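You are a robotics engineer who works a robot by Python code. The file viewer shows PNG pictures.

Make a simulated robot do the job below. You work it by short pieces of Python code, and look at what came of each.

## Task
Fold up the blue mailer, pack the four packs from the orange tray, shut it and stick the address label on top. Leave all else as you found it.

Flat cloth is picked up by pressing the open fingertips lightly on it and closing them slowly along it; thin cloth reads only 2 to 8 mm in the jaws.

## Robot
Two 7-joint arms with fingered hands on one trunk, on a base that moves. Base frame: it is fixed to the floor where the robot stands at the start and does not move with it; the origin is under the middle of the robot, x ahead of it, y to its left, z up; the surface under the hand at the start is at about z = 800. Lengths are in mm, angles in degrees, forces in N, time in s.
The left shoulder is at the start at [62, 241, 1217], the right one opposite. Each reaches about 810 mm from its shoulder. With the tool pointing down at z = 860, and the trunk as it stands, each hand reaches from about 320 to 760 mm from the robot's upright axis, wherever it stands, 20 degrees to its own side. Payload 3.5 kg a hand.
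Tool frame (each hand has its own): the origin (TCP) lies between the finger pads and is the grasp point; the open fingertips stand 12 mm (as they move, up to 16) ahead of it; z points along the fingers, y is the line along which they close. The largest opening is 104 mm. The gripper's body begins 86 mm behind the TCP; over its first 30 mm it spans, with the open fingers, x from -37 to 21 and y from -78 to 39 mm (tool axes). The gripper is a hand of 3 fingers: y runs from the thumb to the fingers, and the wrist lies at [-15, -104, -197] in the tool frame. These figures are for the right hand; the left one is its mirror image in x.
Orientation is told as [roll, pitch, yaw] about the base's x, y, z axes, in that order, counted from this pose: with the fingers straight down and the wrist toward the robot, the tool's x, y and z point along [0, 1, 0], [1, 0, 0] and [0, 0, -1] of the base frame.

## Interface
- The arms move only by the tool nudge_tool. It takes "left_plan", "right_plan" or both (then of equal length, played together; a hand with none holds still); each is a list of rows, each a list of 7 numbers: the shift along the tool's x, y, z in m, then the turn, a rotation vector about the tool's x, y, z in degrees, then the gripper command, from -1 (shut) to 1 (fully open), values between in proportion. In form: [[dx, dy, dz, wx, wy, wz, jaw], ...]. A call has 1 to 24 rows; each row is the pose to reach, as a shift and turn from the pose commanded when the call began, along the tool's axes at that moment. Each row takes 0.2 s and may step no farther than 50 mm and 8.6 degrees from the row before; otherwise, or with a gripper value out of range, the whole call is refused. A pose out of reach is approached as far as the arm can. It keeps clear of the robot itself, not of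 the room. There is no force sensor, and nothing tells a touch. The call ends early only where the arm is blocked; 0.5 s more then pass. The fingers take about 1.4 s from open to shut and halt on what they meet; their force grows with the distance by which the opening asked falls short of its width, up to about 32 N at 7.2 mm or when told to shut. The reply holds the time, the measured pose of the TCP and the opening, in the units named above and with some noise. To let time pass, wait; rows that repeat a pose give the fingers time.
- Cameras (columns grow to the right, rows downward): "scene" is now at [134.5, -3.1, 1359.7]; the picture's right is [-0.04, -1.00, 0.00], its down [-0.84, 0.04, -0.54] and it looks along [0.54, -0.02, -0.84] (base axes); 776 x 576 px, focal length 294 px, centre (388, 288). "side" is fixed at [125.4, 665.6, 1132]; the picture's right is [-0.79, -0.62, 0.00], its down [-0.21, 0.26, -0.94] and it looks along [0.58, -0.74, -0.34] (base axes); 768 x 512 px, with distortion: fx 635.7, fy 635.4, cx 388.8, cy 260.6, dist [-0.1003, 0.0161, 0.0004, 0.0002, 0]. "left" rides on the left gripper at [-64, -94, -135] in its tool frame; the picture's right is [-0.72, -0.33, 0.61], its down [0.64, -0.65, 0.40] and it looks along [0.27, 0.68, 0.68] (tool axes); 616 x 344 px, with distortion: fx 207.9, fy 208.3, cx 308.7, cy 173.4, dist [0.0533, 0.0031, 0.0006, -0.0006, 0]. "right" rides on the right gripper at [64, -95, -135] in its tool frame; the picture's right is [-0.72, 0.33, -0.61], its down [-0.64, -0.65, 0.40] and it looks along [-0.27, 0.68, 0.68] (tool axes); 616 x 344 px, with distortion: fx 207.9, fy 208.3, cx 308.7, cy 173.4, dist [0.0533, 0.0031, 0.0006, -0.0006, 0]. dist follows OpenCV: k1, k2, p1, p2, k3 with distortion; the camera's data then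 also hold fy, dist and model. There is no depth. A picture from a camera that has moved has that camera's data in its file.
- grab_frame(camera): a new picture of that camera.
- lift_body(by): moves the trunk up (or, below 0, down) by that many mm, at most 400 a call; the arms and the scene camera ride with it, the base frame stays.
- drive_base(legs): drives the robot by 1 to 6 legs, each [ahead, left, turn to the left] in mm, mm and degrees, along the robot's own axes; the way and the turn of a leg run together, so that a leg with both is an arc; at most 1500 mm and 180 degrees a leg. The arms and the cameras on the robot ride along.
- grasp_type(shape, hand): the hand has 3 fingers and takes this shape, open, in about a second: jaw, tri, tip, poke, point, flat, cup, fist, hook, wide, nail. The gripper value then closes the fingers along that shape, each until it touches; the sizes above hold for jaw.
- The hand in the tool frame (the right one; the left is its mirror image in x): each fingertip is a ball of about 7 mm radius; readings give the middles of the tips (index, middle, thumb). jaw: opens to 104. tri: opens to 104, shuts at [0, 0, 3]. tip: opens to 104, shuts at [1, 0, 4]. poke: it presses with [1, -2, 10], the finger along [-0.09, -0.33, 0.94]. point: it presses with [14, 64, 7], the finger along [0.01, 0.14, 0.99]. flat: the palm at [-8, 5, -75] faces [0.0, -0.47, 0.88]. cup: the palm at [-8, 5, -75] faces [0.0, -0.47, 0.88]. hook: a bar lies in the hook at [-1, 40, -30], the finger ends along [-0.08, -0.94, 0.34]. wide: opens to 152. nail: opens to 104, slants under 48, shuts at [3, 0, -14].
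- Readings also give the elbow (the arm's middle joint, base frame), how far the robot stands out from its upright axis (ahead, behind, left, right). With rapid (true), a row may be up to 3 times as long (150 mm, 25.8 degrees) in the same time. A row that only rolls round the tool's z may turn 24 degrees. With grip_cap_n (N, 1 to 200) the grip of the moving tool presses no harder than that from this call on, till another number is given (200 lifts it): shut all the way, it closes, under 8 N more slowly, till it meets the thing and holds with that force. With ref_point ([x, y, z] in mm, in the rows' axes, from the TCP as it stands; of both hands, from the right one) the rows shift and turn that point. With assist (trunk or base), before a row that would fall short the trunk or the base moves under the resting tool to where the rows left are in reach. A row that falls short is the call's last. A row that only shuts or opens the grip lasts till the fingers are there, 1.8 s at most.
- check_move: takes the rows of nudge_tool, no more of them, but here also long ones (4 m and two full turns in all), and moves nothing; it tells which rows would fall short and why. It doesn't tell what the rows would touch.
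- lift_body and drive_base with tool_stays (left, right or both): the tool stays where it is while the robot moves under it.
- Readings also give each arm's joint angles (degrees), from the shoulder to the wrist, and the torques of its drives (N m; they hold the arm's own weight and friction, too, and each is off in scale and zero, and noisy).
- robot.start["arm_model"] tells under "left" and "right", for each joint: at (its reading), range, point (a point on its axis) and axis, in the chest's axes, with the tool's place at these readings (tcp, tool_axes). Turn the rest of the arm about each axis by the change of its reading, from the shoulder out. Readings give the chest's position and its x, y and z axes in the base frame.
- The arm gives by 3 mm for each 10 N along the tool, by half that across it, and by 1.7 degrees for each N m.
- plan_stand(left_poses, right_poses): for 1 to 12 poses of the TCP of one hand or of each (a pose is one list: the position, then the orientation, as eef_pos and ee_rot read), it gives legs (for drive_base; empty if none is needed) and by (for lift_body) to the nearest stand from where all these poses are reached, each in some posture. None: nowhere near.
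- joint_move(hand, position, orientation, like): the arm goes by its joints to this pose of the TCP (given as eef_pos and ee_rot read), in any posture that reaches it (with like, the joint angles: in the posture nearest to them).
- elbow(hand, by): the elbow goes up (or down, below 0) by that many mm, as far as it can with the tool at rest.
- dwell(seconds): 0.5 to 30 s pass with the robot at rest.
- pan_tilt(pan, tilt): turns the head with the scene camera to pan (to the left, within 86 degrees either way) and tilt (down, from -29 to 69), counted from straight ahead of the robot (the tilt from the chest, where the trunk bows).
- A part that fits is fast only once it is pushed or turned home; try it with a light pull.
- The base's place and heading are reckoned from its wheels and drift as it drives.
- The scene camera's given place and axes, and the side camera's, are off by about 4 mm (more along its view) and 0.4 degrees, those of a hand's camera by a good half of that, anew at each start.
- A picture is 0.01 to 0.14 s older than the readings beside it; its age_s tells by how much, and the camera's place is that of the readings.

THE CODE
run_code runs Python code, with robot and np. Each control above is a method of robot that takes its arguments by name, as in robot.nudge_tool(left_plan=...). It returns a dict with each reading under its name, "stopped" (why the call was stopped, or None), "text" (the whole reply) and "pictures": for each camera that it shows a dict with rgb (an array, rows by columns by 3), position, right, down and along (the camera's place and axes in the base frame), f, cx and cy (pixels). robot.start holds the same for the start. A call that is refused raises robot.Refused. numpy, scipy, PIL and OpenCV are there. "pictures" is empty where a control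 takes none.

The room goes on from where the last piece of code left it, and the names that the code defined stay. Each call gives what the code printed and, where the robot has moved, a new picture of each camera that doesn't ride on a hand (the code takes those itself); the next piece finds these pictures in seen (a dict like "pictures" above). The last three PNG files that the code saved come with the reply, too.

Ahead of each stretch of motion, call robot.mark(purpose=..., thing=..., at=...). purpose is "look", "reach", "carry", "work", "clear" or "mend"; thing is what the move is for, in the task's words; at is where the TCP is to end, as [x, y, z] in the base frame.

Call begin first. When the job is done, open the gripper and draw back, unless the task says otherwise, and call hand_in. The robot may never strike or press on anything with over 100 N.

Request:
begin()

```text
The code runs in /workdir/runs/start0.
t: 0.0
left_eef_pos: [396.4, 212.7, 952.7]
left_ee_rot: [0.0, 0.1, 0.0]
left_grip_width: 103.9
left_shape: jaw
left_fingertips: [[-5.7, 57.8, 3.0], [11.6, 58.3, 3.6], [0.2, -58.4, 2.3]]
left_joint angles: [17.0, 20.4, -13.0, 142.8, 12.6, -111.1, 25.7]
left_joint torques: [4.59, 2.18, 2.69, 4.37, -0.23, 0.68, 0.05]
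left_elbow: [139.9, 341.7, 943.9]
right_eef_pos: [536.8, -169.0, 989.7]
right_ee_rot: [0.0, -0.1, 0.0]
right_grip_width: 103.6
right_shape: jaw
right_fingertips: [[6.0, 57.4, 3.1], [-11.4, 58.7, 3.9], [0.0, -59.8, 1.7]]
right_joint angles: [49.9, 24.6, -33.7, 110.9, 24.4, -101.1, 39.1]
right_joint torques: [11.35, 2.22, 3.46, 3.28, -0.24, 0.49, 0.12]
right_elbow: [271.9, -353.1, 1029.1]
trunk travel left (down, up): [-314.0, 440.0]
robot x, y, heading: [-0.1, -0.2, -0.1]
stands out: [613.0, 240.0, 404.0, 423.0]
chest position: [42.2, -0.2, 1220.1]
chest axes: [[0.9932, 0.0, -0.1166], [0.0, 1.0, 0.0], [0.1166, 0.0, 0.9932]]
head pan, tilt: [-2.5, 57.2]
at 0 s; pictures: scene, side
```

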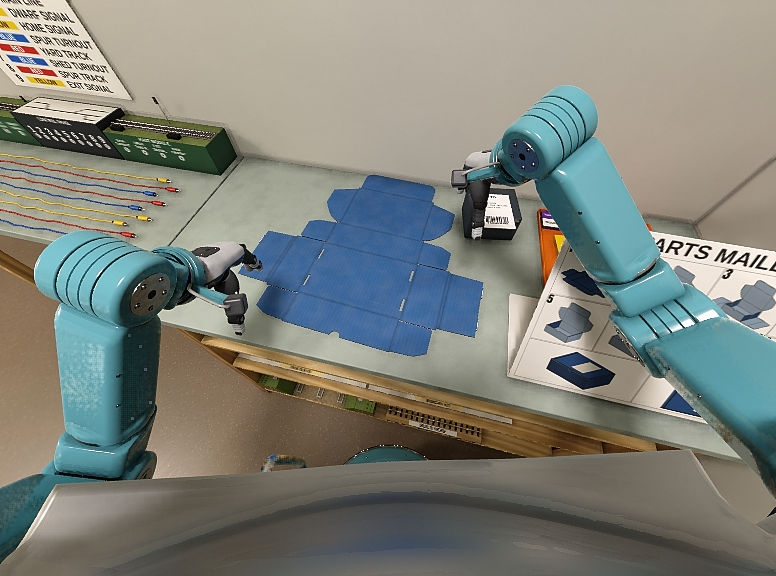

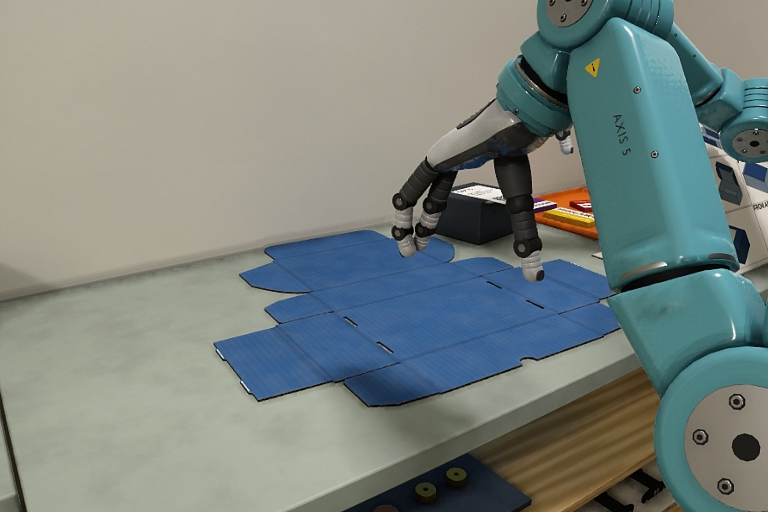

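```python
from PIL import Image
import cv2, json
print(robot.start.keys())
print(robot.start['arm_model'])
def save(p,name,scale=1,crop=None):
    im=Image.fromarray(p['rgb'] if isinstance(p,dict) else p)
    if crop: im=im.crop(crop)
    if scale!=1: im=im.resize((int(im.width*scale),int(im.height*scale)),Image.LANCZOS)
    im.save(name)
P={}
for c in ['scene','side','left','right']:
    r=robot.grab_frame(camera=c)
    P[c]=r['pictures'][c]
    print(c,{k:v for k,v in P[c].items() if k!='rgb'})
P0=dict(P)
save(P['scene'],'a.png',2)
save(P['left'],'b.png',2)
save(P['right'],'c.png',2)
```

```text
dict_keys(['stopped', 'text', 't', 'left_eef_pos', 'left_ee_rot', 'left_grip_width', 'left_shape', 'left_fingertips', 'left_joint angles', 'left_joint torques', 'left_elbow', 'right_eef_pos', 'right_ee_rot', 'right_grip_width', 'right_shape', 'right_fingertips', 'right_joint angles', 'right_joint torques', 'right_elbow', 'trunk travel left (down, up)', 'robot x, y, heading', 'stands out', 'chest position', 'chest axes', 'head pan, tilt', 'pictures', 'arm_model'])
{'left': {'at': [17.02, 20.41, -12.98, 142.8, 12.55, -111.11, 25.74], 'range': [[-66.0, 170.0], [-23.0, 147.0], [-147.0, 147.0], [2.0, 144.0], [-164.0, 164.0], [-115.0, 115.0], [-172.0, 172.0]], 'point': [[20.0, 173.5, 0.0], [20.0, 240.5, 0.0], [44.8, 272.1, -81.1], [130.1, 339.6, -264.3], [188.7, 304.8, -200.1], [256.7, 228.1, -40.9], [294.7, 228.1, -80.7]], 'axis': [[0.0, -1.0, 0.0], [0.9562, 0.0, 0.2926], [-0.2743, -0.3487, 0.8962], [-0.1153, -0.9133, -0.3907], [-0.3589, 0.405, -0.8409], [-0.3139, -0.9008, -0.2999], [-0.6908, 0.0, 0.7231]], 'slides': [False, False, False, False, False, False, False], 'tcp': [383.4, 213.0, -224.6], 'tool_axes': [[-0.0001, 1.0, 0.0], [0.9932, 0.0001, 0.1165], [0.1165, 0.0, -0.9932]]},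 'right': {'at': [49.92, 24.59, -33.66, 110.93, 24.35, -101.14, 39.1], 'range': [[-66.0, 170.0], [-23.0, 147.0], [-147.0, 147.0], [2.0, 144.0], [-164.0, 164.0], [-115.0, 115.0], [-172.0, 172.0]], 'point': [[20.0, -173.5, 0.0], [20.0, -240.5, 0.0], [83.0, -278.2, -53.0], [250.3, -351.5, -162.6], [313.4, -302.4, -114.0], [392.4, -185.1, 11.9], [430.3, -185.1, -27.8]], 'axis': [[0.0, -1.0, 0.0], [-0.6439, 0.0, -0.7651], [0.6957, -0.4161, -0.5855], [0.0919, -0.7569, 0.6471], [0.4169, 0.6194, 0.6652], [0.4566, -0.7756, 0.4359], [0.6905, 0.0, -0.7233]], 'slides': [False, False, False, False, False, False, False], 'tcp': [519.0, -170.0, -171.8], 'tool_axes': [[-0.0006, 1.0, -0.0006], [0.9932, 0.0007, 0.1162], [0.1162, -0.0005, -0.9932]]}}
scene {'position': array([ 134.5,   -3.1, 1359.7]), 'right': array([-0.0444, -0.999 ,  0.    ]), 'down': array([-0.8396,  0.0373, -0.5418]), 'along': array([ 0.5413, -0.0241, -0.8405]), 'f': 293.5, 'cx': 388.0, 'cy': 288.0, 'age_s': 0.032}
side {'position': array([ 125.4,  665.6, 1132. ]), 'right': array([-0.7851, -0.6194,  0.    ]), 'down': array([-0.2083,  0.264 , -0.9418]), 'along': array([ 0.5833, -0.7394, -0.3363]), 'f': 635.7, 'cx': 388.8, 'cy': 260.6, 'fy': 635.4, 'dist': array([-0.1003,  0.0161,  0.0004,  0.0002,  0.    ]), 'model': 'radial', 'age_s': 0.116}
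left {'position': array([ 303. ,  150.2, 1086.4]), 'right': array([-0.3258, -0.72  , -0.6127]), 'down': array([-0.6534,  0.6399, -0.4045]), 'along': array([ 0.6834,  0.2685, -0.679 ]), 'f': 207.9, 'cx': 308.7, 'cy': 173.4, 'fy': 208.3, 'dist': array([ 0.0533,  0.0031,  0.0006, -0.0006,  0.    ]), 'model': 'radial', 'age_s': 0.024}
right {'position': array([ 441.8, -106.2, 1124. ]), 'right': array([ 0.3271, -0.7192,  0.613 ]), 'down': array([-0.6537, -0.6406, -0.4028]), 'along': array([ 0.6823, -0.269 , -0.6798]), 'f': 207.9, 'cx': 308.7, 'cy': 173.4, 'fy': 208.3, 'dist': array([ 0.0533,  0.0031,  0.0006, -0.0006,  0.    ]), 'model': 'radial', 'age_s': 0.029}
at 0 s; pictures: a.png, b.png, c.png
```

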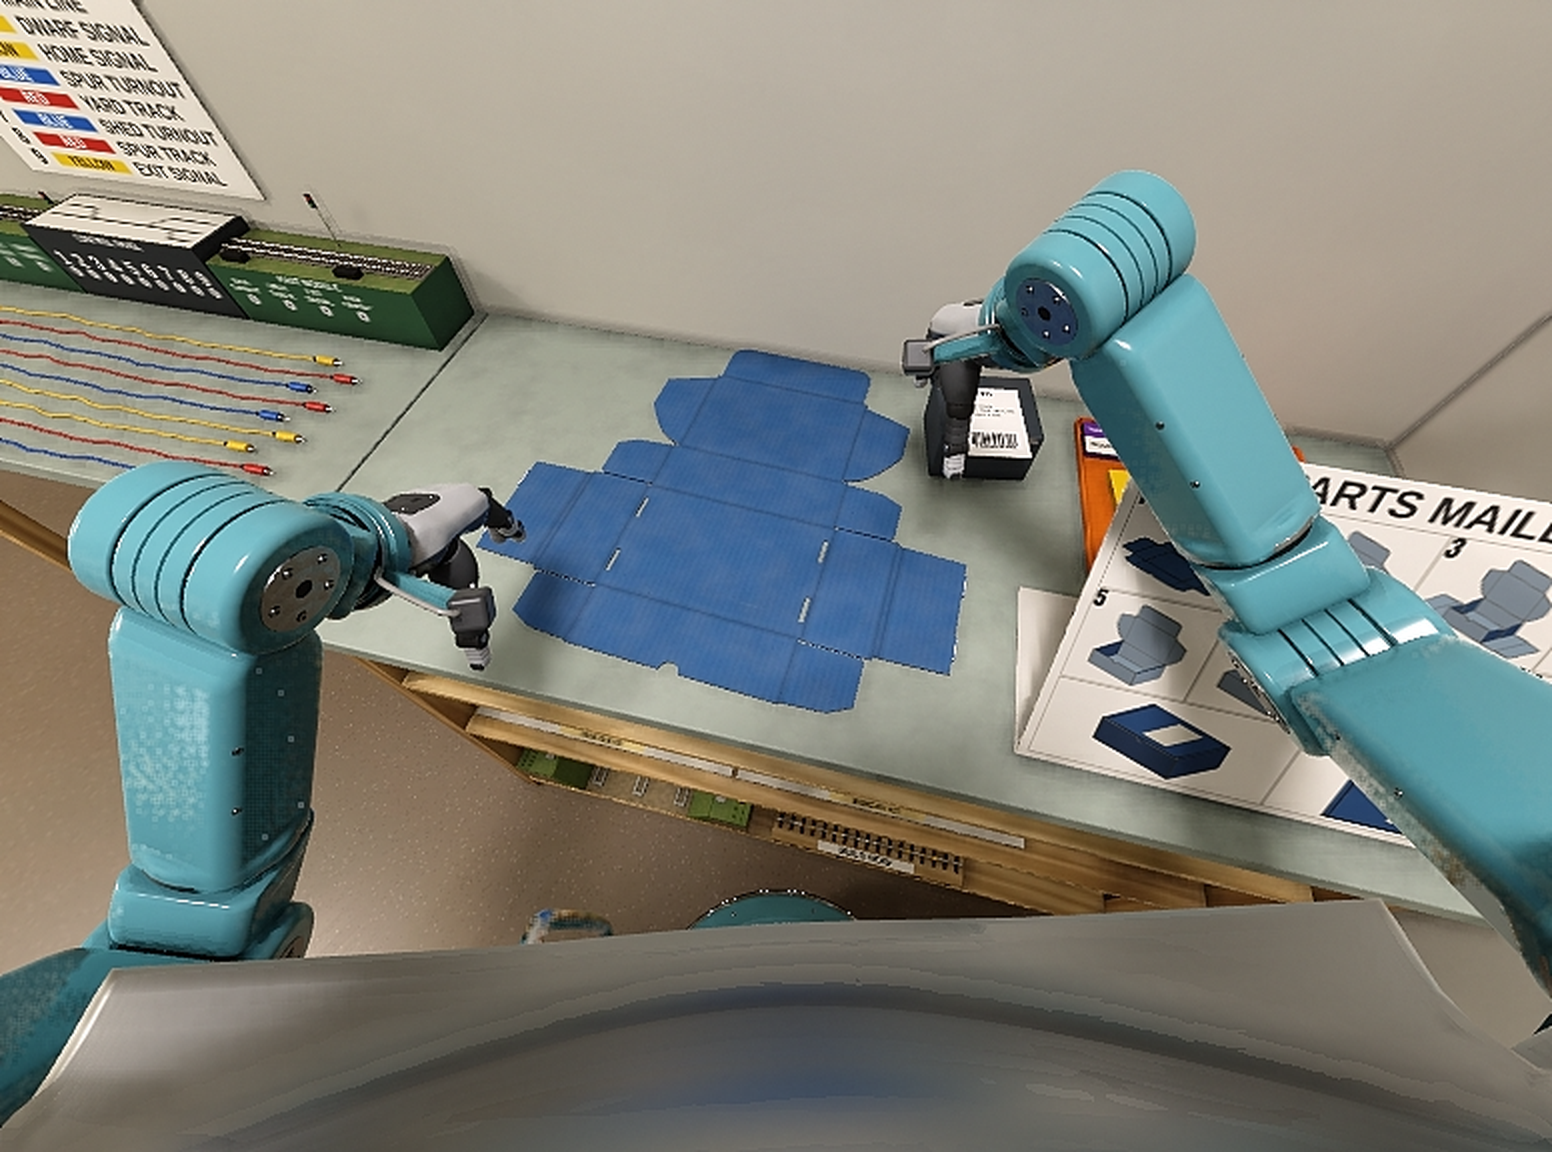

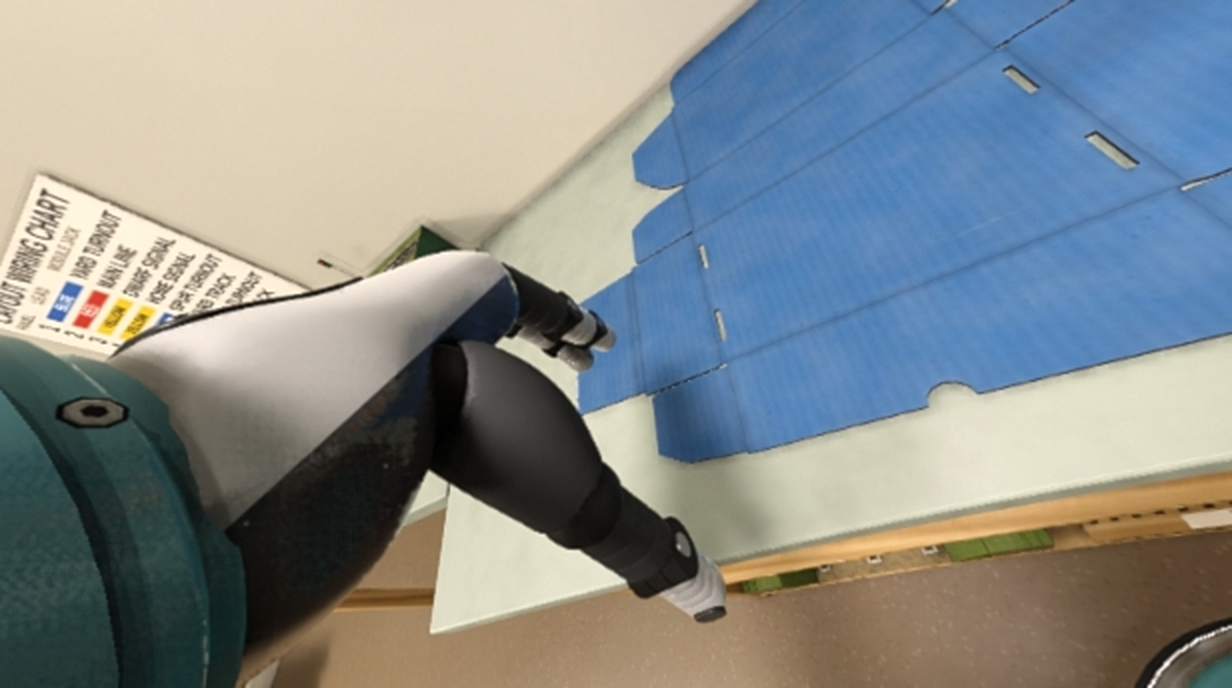

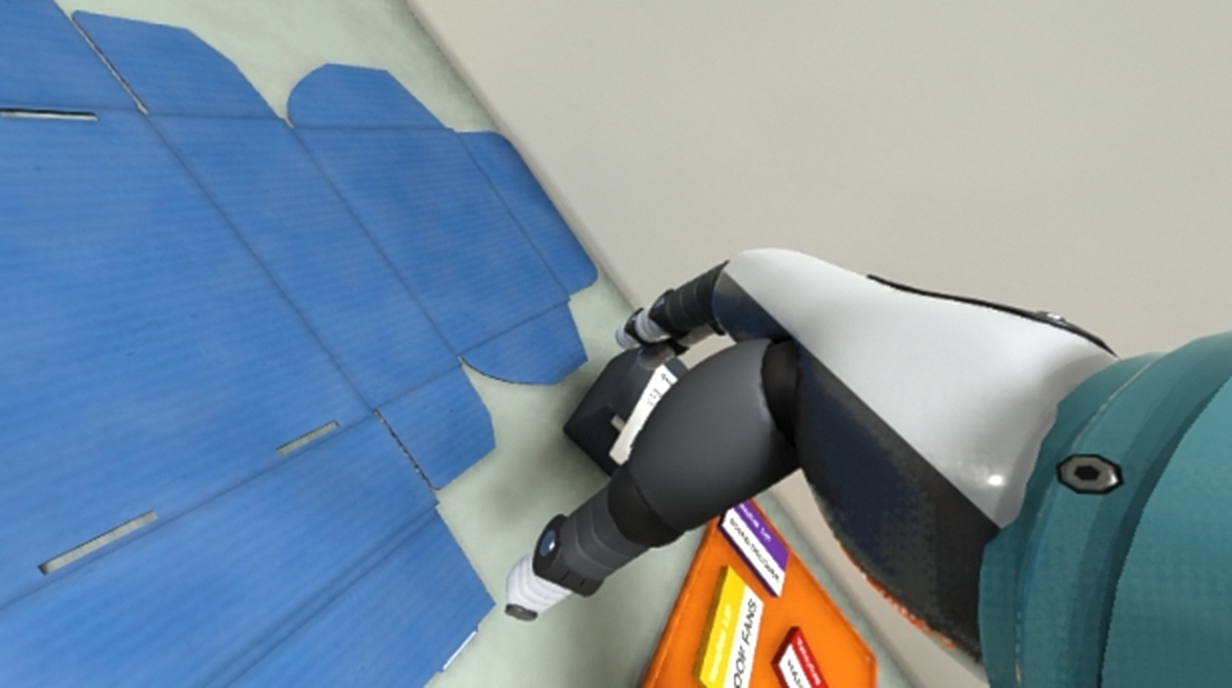

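```python
def proj(p,X):
    X=np.atleast_2d(np.asarray(X,float))
    d=X-np.asarray(p['position'])
    x=d@np.asarray(p['right']); y=d@np.asarray(p['down']); z=d@np.asarray(p['along'])
    x=x/z; y=y/z
    if 'dist' in p and p['dist'] is not None:
        k1,k2,p1,p2,k3=p['dist']; r2=x*x+y*y
        f=1+k1*r2+k2*r2**2+k3*r2**3
        x,y=x*f+2*p1*x*y+p2*(r2+2*x*x), y*f+p1*(r2+2*y*y)+2*p2*x*y
    out=np.stack([p['cx']+p['f']*x,p['cy']+p.get('fy',p['f'])*y],1)
    out[z<=0]=-1e4
    return out
def ray(p,u,v):
    if 'dist' in p and p['dist'] is not None:
        K=np.array([[p['f'],0,p['cx']],[0,p.get('fy',p['f']),p['cy']],[0,0,1.]])
        x,y=cv2.undistortPointsIter(np.array([[[u,v]]],float),K,np.array(p['dist'],float),None,None,(3,100,1e-9))[0,0]
    else:
        x=(u-p['cx'])/p['f']; y=(v-p['cy'])/p['f']
    d=x*np.asarray(p['right'])+y*np.asarray(p['down'])+np.asarray(p['along'])
    return np.asarray(p['position'],float),d/np.linalg.norm(d)
def onz(p,u,v,z=800):
    o,d=ray(p,u,v); return o+d*(z-o[2])/d[2]
def tri(obs):
    A=np.zeros((3,3));b=np.zeros(3)
    rs=[ray(p,u,v) for p,u,v in obs]
    for o,d in rs:
        M=np.eye(3)-np.outer(d,d);A+=M;b+=M@o
    X=np.linalg.solve(A,b)
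    return X,[round(float(np.linalg.norm(np.cross(X-o,d))),1) for o,d in rs]
def rect(p,x0,x1,y0,y1,z=800,s=2,grid=50,O=None,R=None):
    xs=np.arange(x1,x0,-1/s); ys=np.arange(y1,y0,-1/s)
    Y,X=np.meshgrid(ys,xs)
    pts=np.stack([X.ravel(),Y.ravel(),np.full(X.size,z)],1)
    if R is not None: pts=pts@R.T+O
    uv=proj(p,pts).astype(np.float32)
    im=cv2.remap(np.ascontiguousarray(p['rgb']),uv[:,0].reshape(X.shape),uv[:,1].reshape(X.shape),cv2.INTER_CUBIC)
    if grid:
        for x in range(int(np.ceil(x0/grid))*grid,int(x1)+1,grid):
            r=int(round((x1-x)*s)); cv2.putText(im,str(x),(2,r-2),0,0.45,(255,0,0),1)
            for y in range(int(np.ceil(y0/grid))*grid,int(y1)+1,grid):
                c=int(round((y1-y)*s)); cv2.drawMarker(im,(c,r),(255,0,0),0,7,1)
        for y in range(int(np.ceil(y0/grid))*grid,int(y1)+1,grid):
            c=int(round((y1-y)*s)); cv2.putText(im,str(y),(c+2,12),0,0.45,(255,0,0),1)
    return im
save(rect(P['scene'],250,950,-450,400,s=1.7),'a.png')
save(rect(P['side'],250,950,-450,400,s=1.7),'b.png')
save(P['side'],'c.png',2)
```

```text
at 0 s; pictures: a.png, b.png, c.png
```

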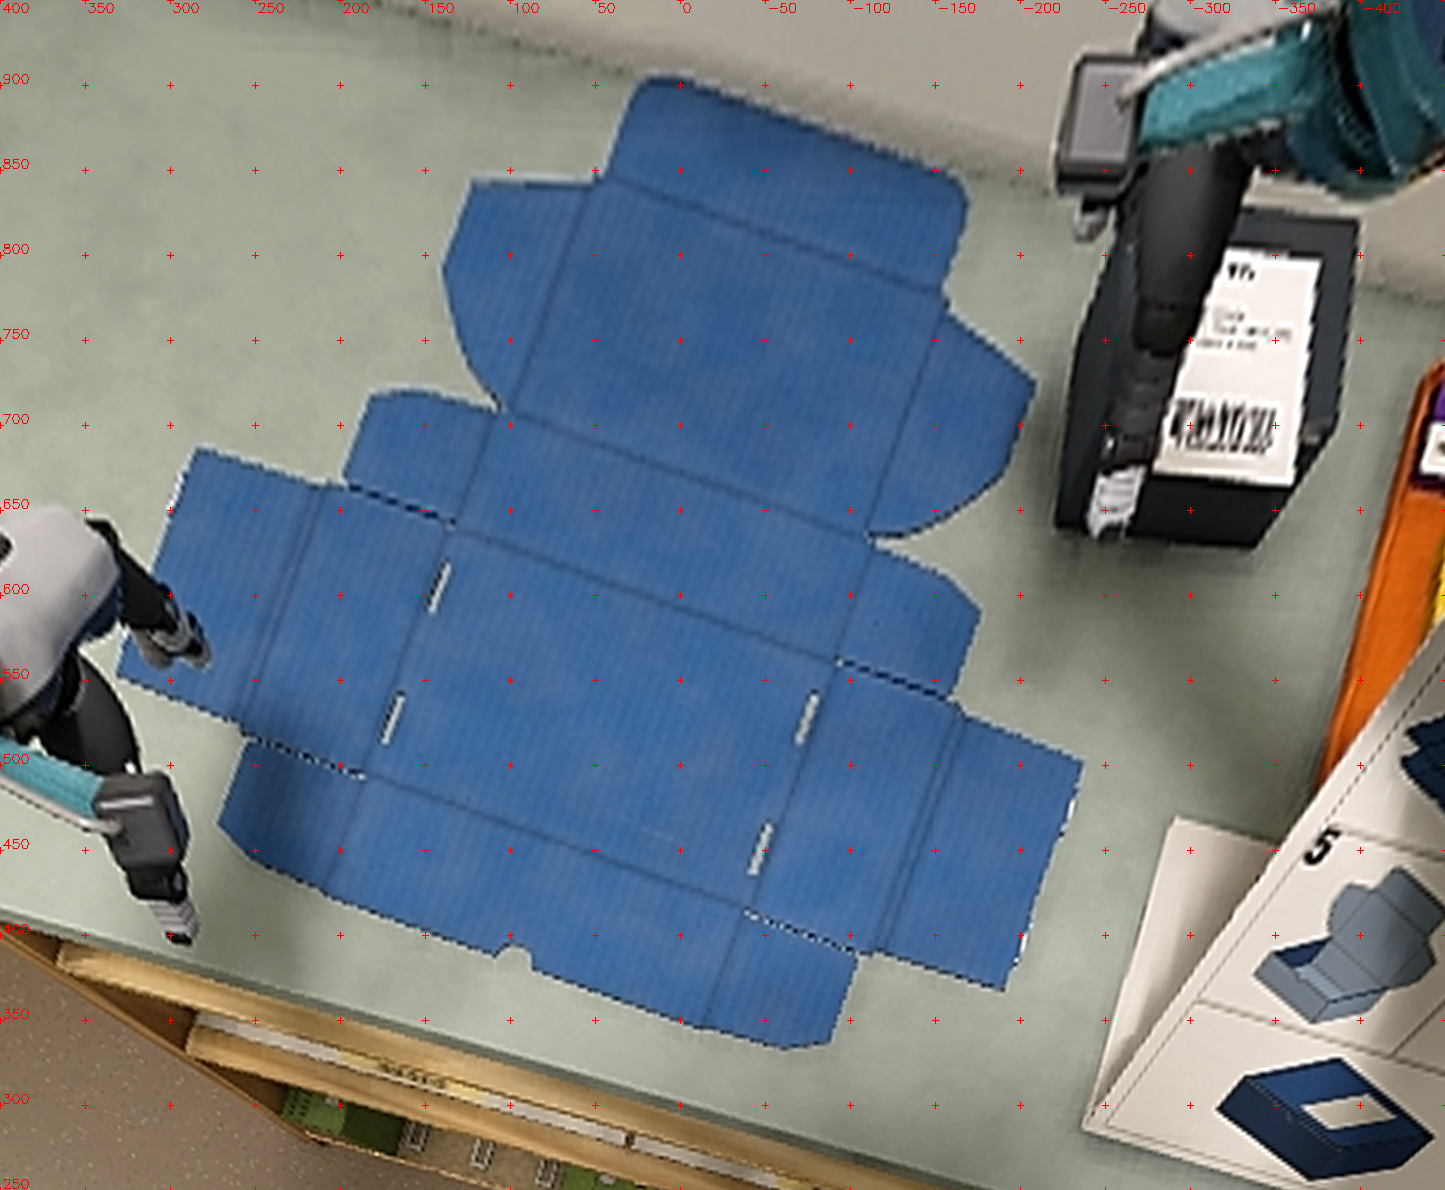

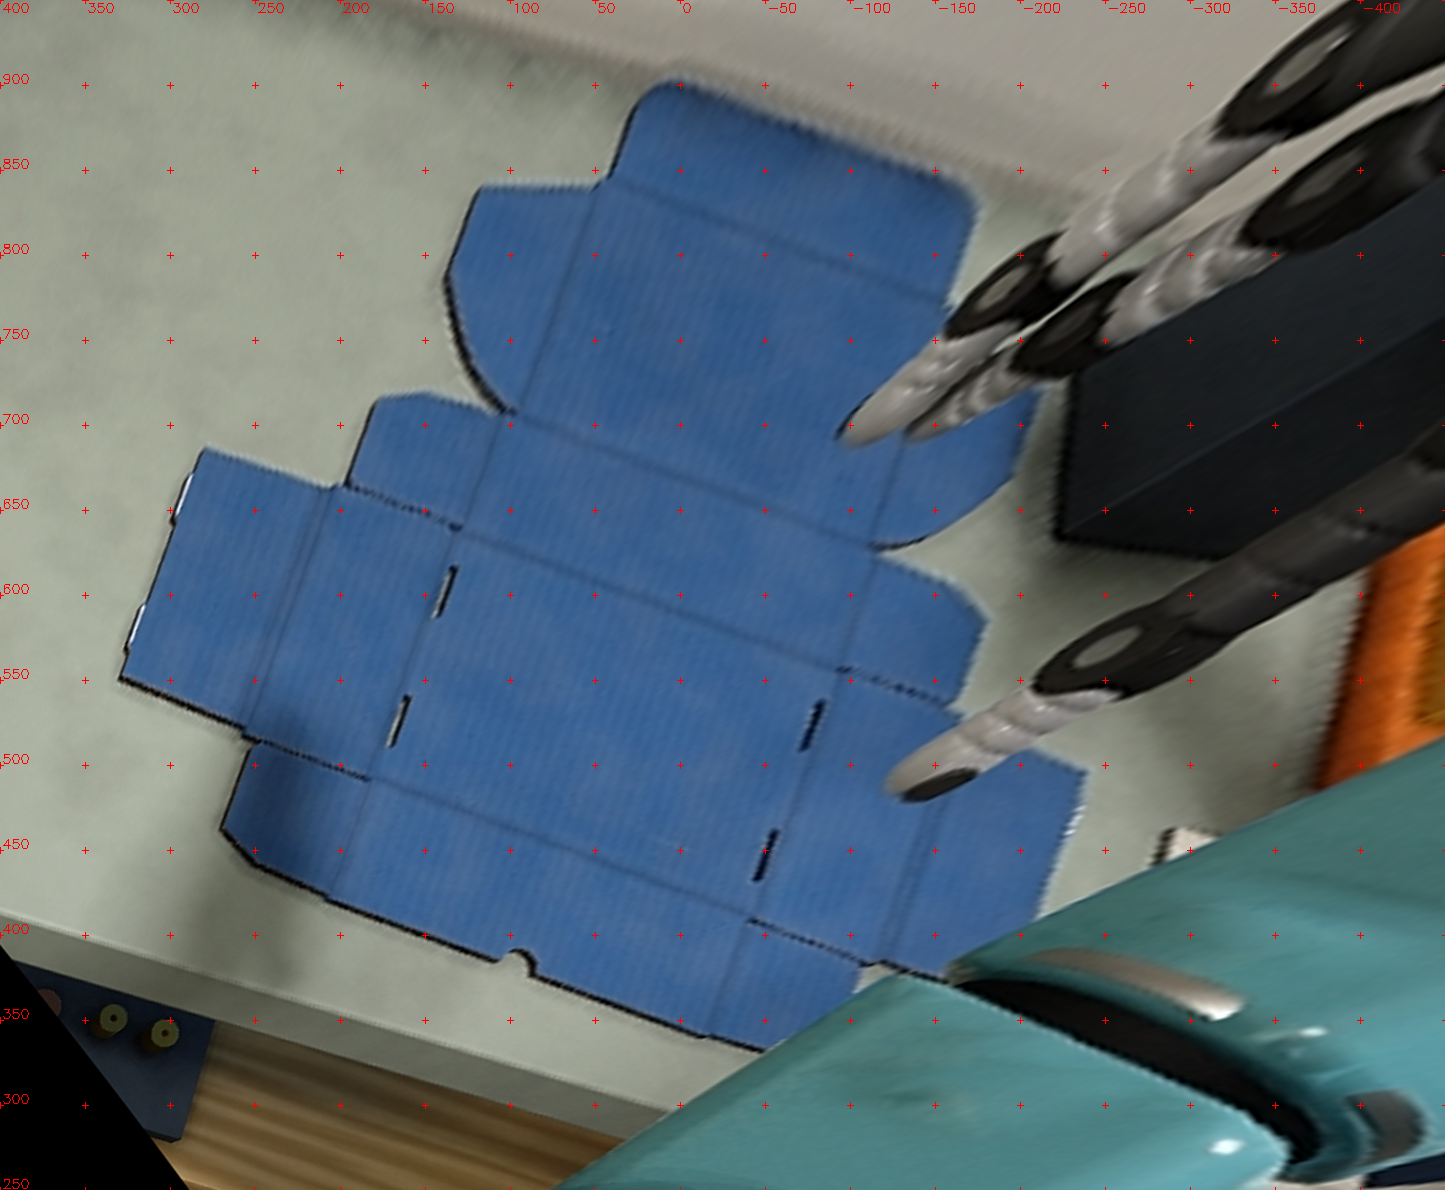

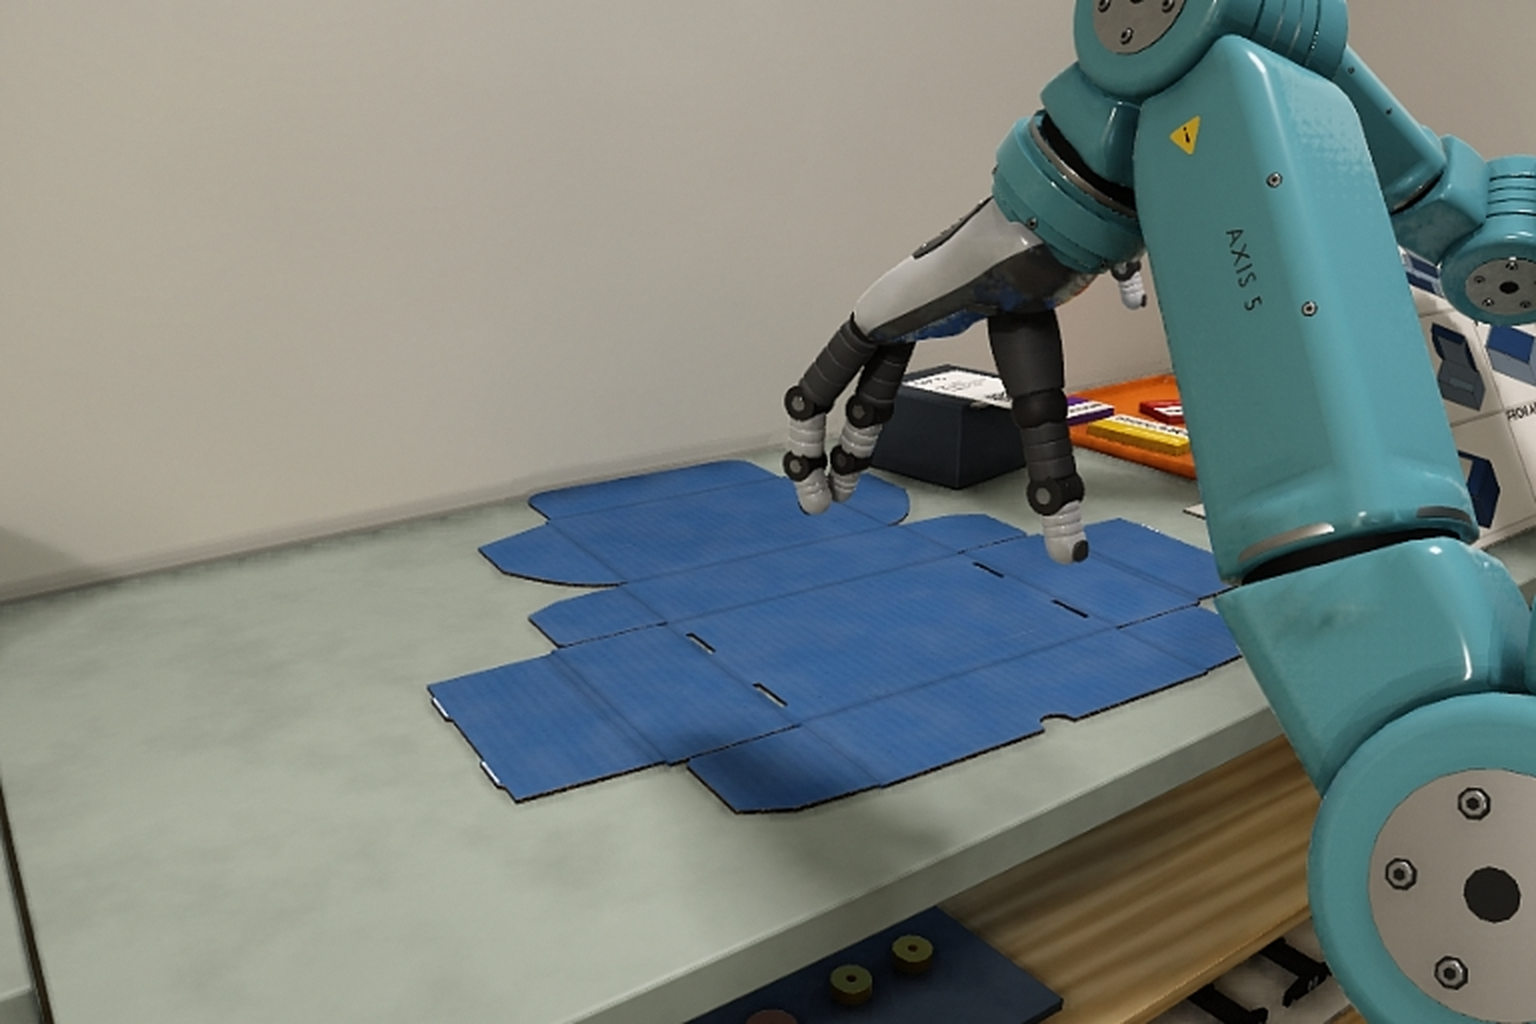

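```python
def Rz(a):
    a=np.radians(a);c,s=np.cos(a),np.sin(a);return np.array([[c,-s,0],[s,c,0],[0,0,1.]])
OB=np.array([526.5,47,0]); thB=-19.7; RB=Rz(thB)
save(rect(P['scene'],-220,400,-320,320,z=802,s=2.2,O=OB,R=RB),'a.png')
save(rect(P['left'],-220,400,-320,320,z=802,s=2.2,O=OB,R=RB),'b.png')
save(rect(P['right'],-220,400,-320,320,z=802,s=2.2,O=OB,R=RB),'c.png')
```

```text
at 0 s; pictures: a.png, b.png, c.png
```

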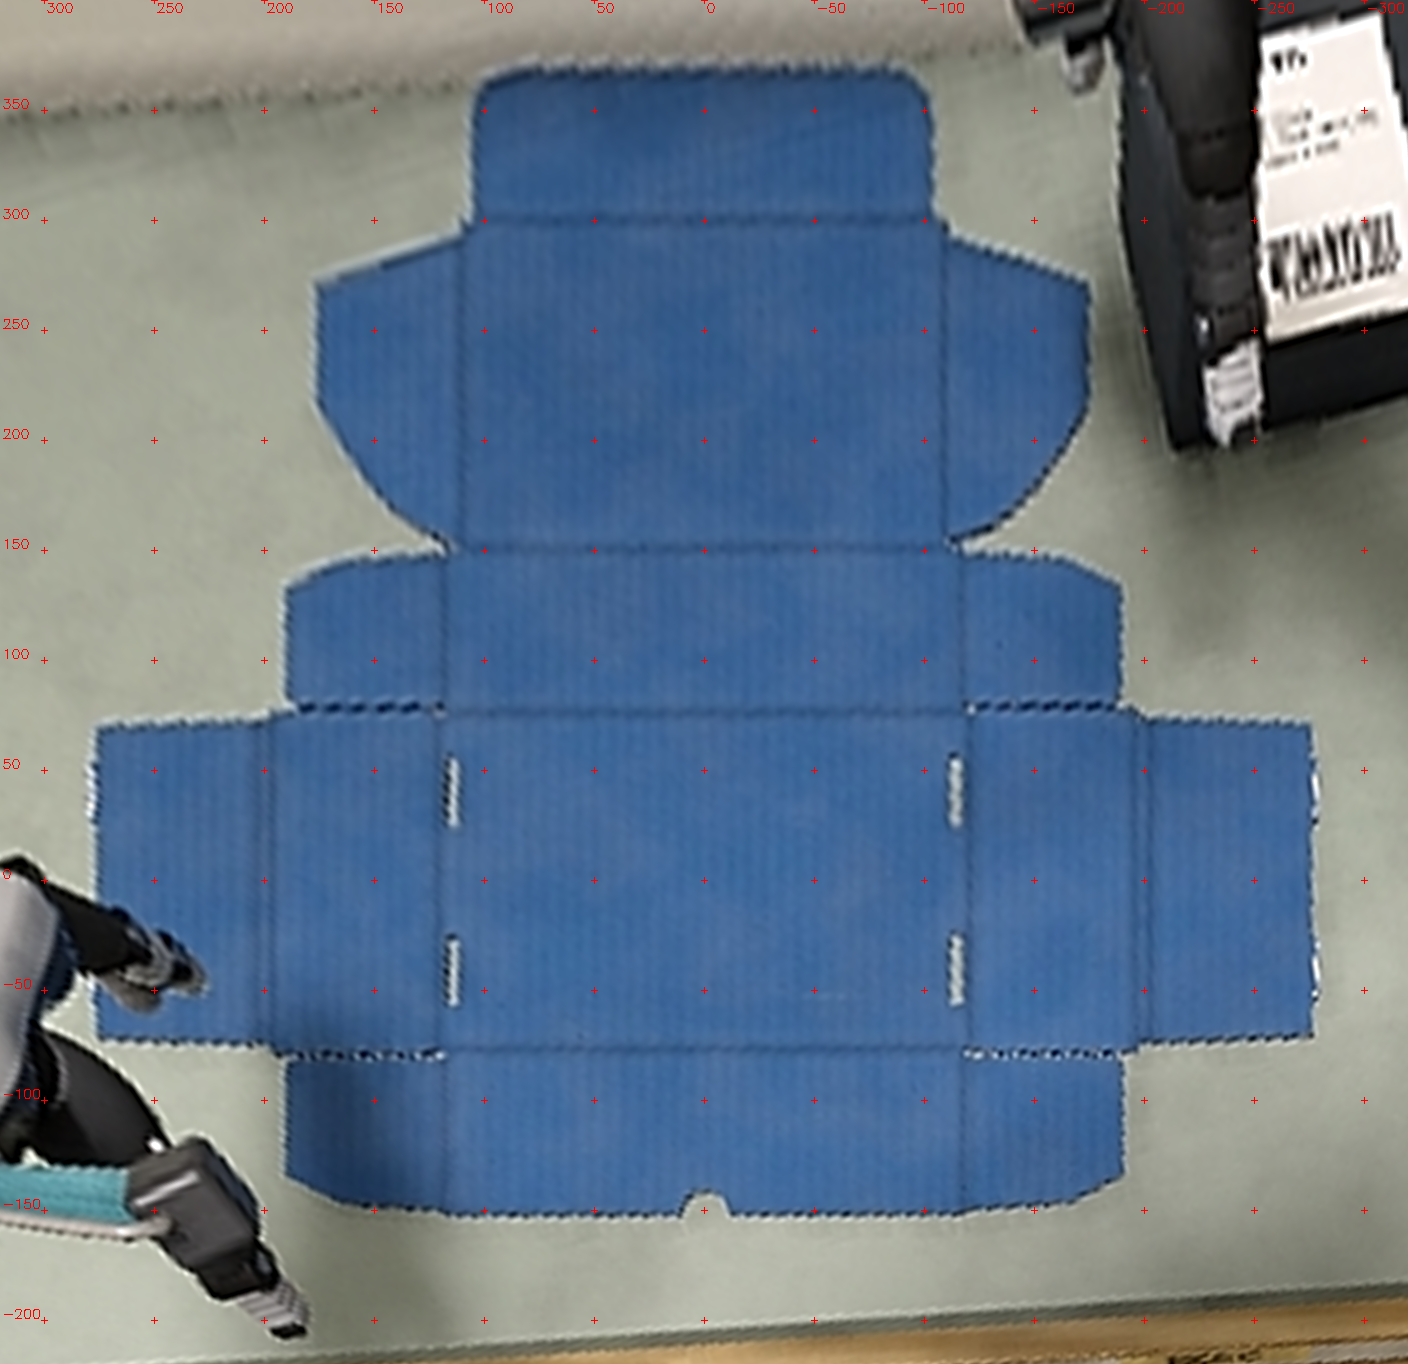

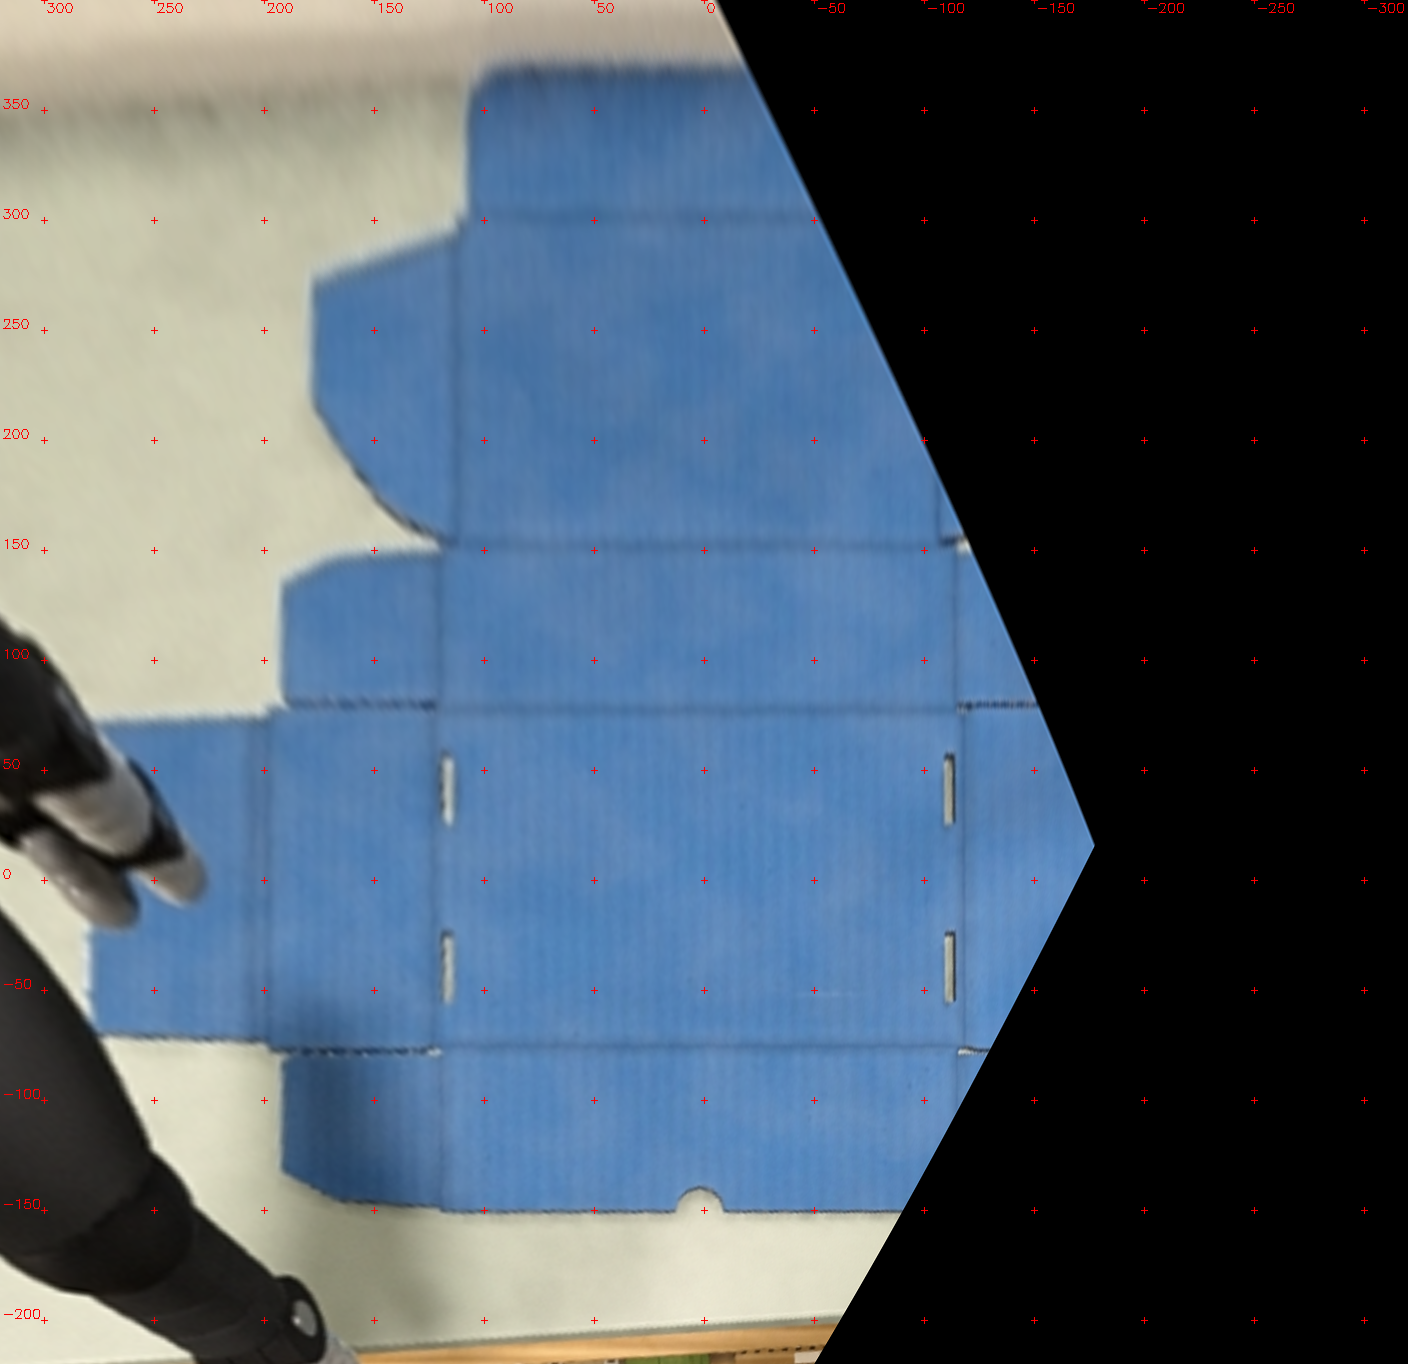

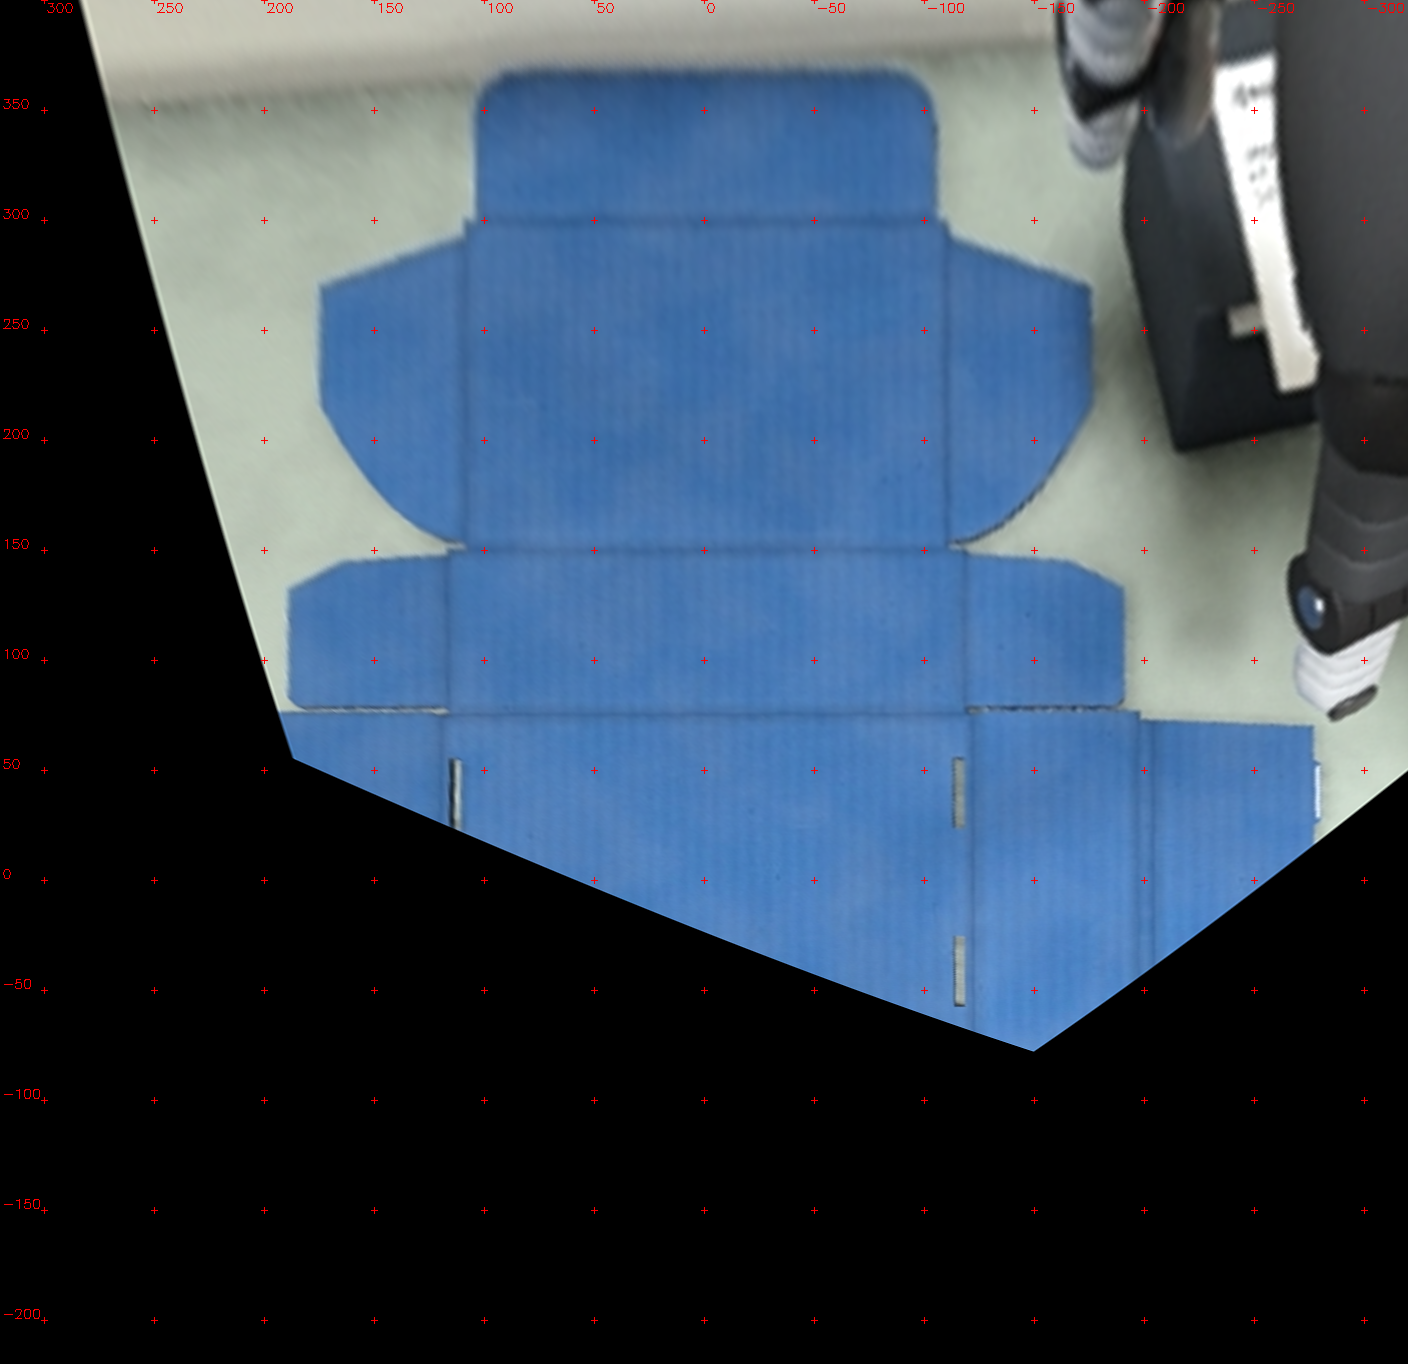

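```python
def avg(cam,n=6):
    ps=[robot.grab_frame(camera=cam)['pictures'][cam] for _ in range(n)]
    p=dict(ps[-1]); p['rgb']=np.mean([q['rgb'].astype(float) for q in ps],0).round().astype(np.uint8)
    for k in ['position','right','down','along']: p[k]=np.mean([q[k] for q in ps],0)
    return p
S=avg('side'); 
save(S,'a.png',6,(370,100,600,300))
save(S,'b.png',6,(200,300,430,420))
C=avg('scene')
save(C,'c.png',4.5,(450,160,776,440))
```

```text
at 0 s; pictures: a.png, b.png, c.png
```

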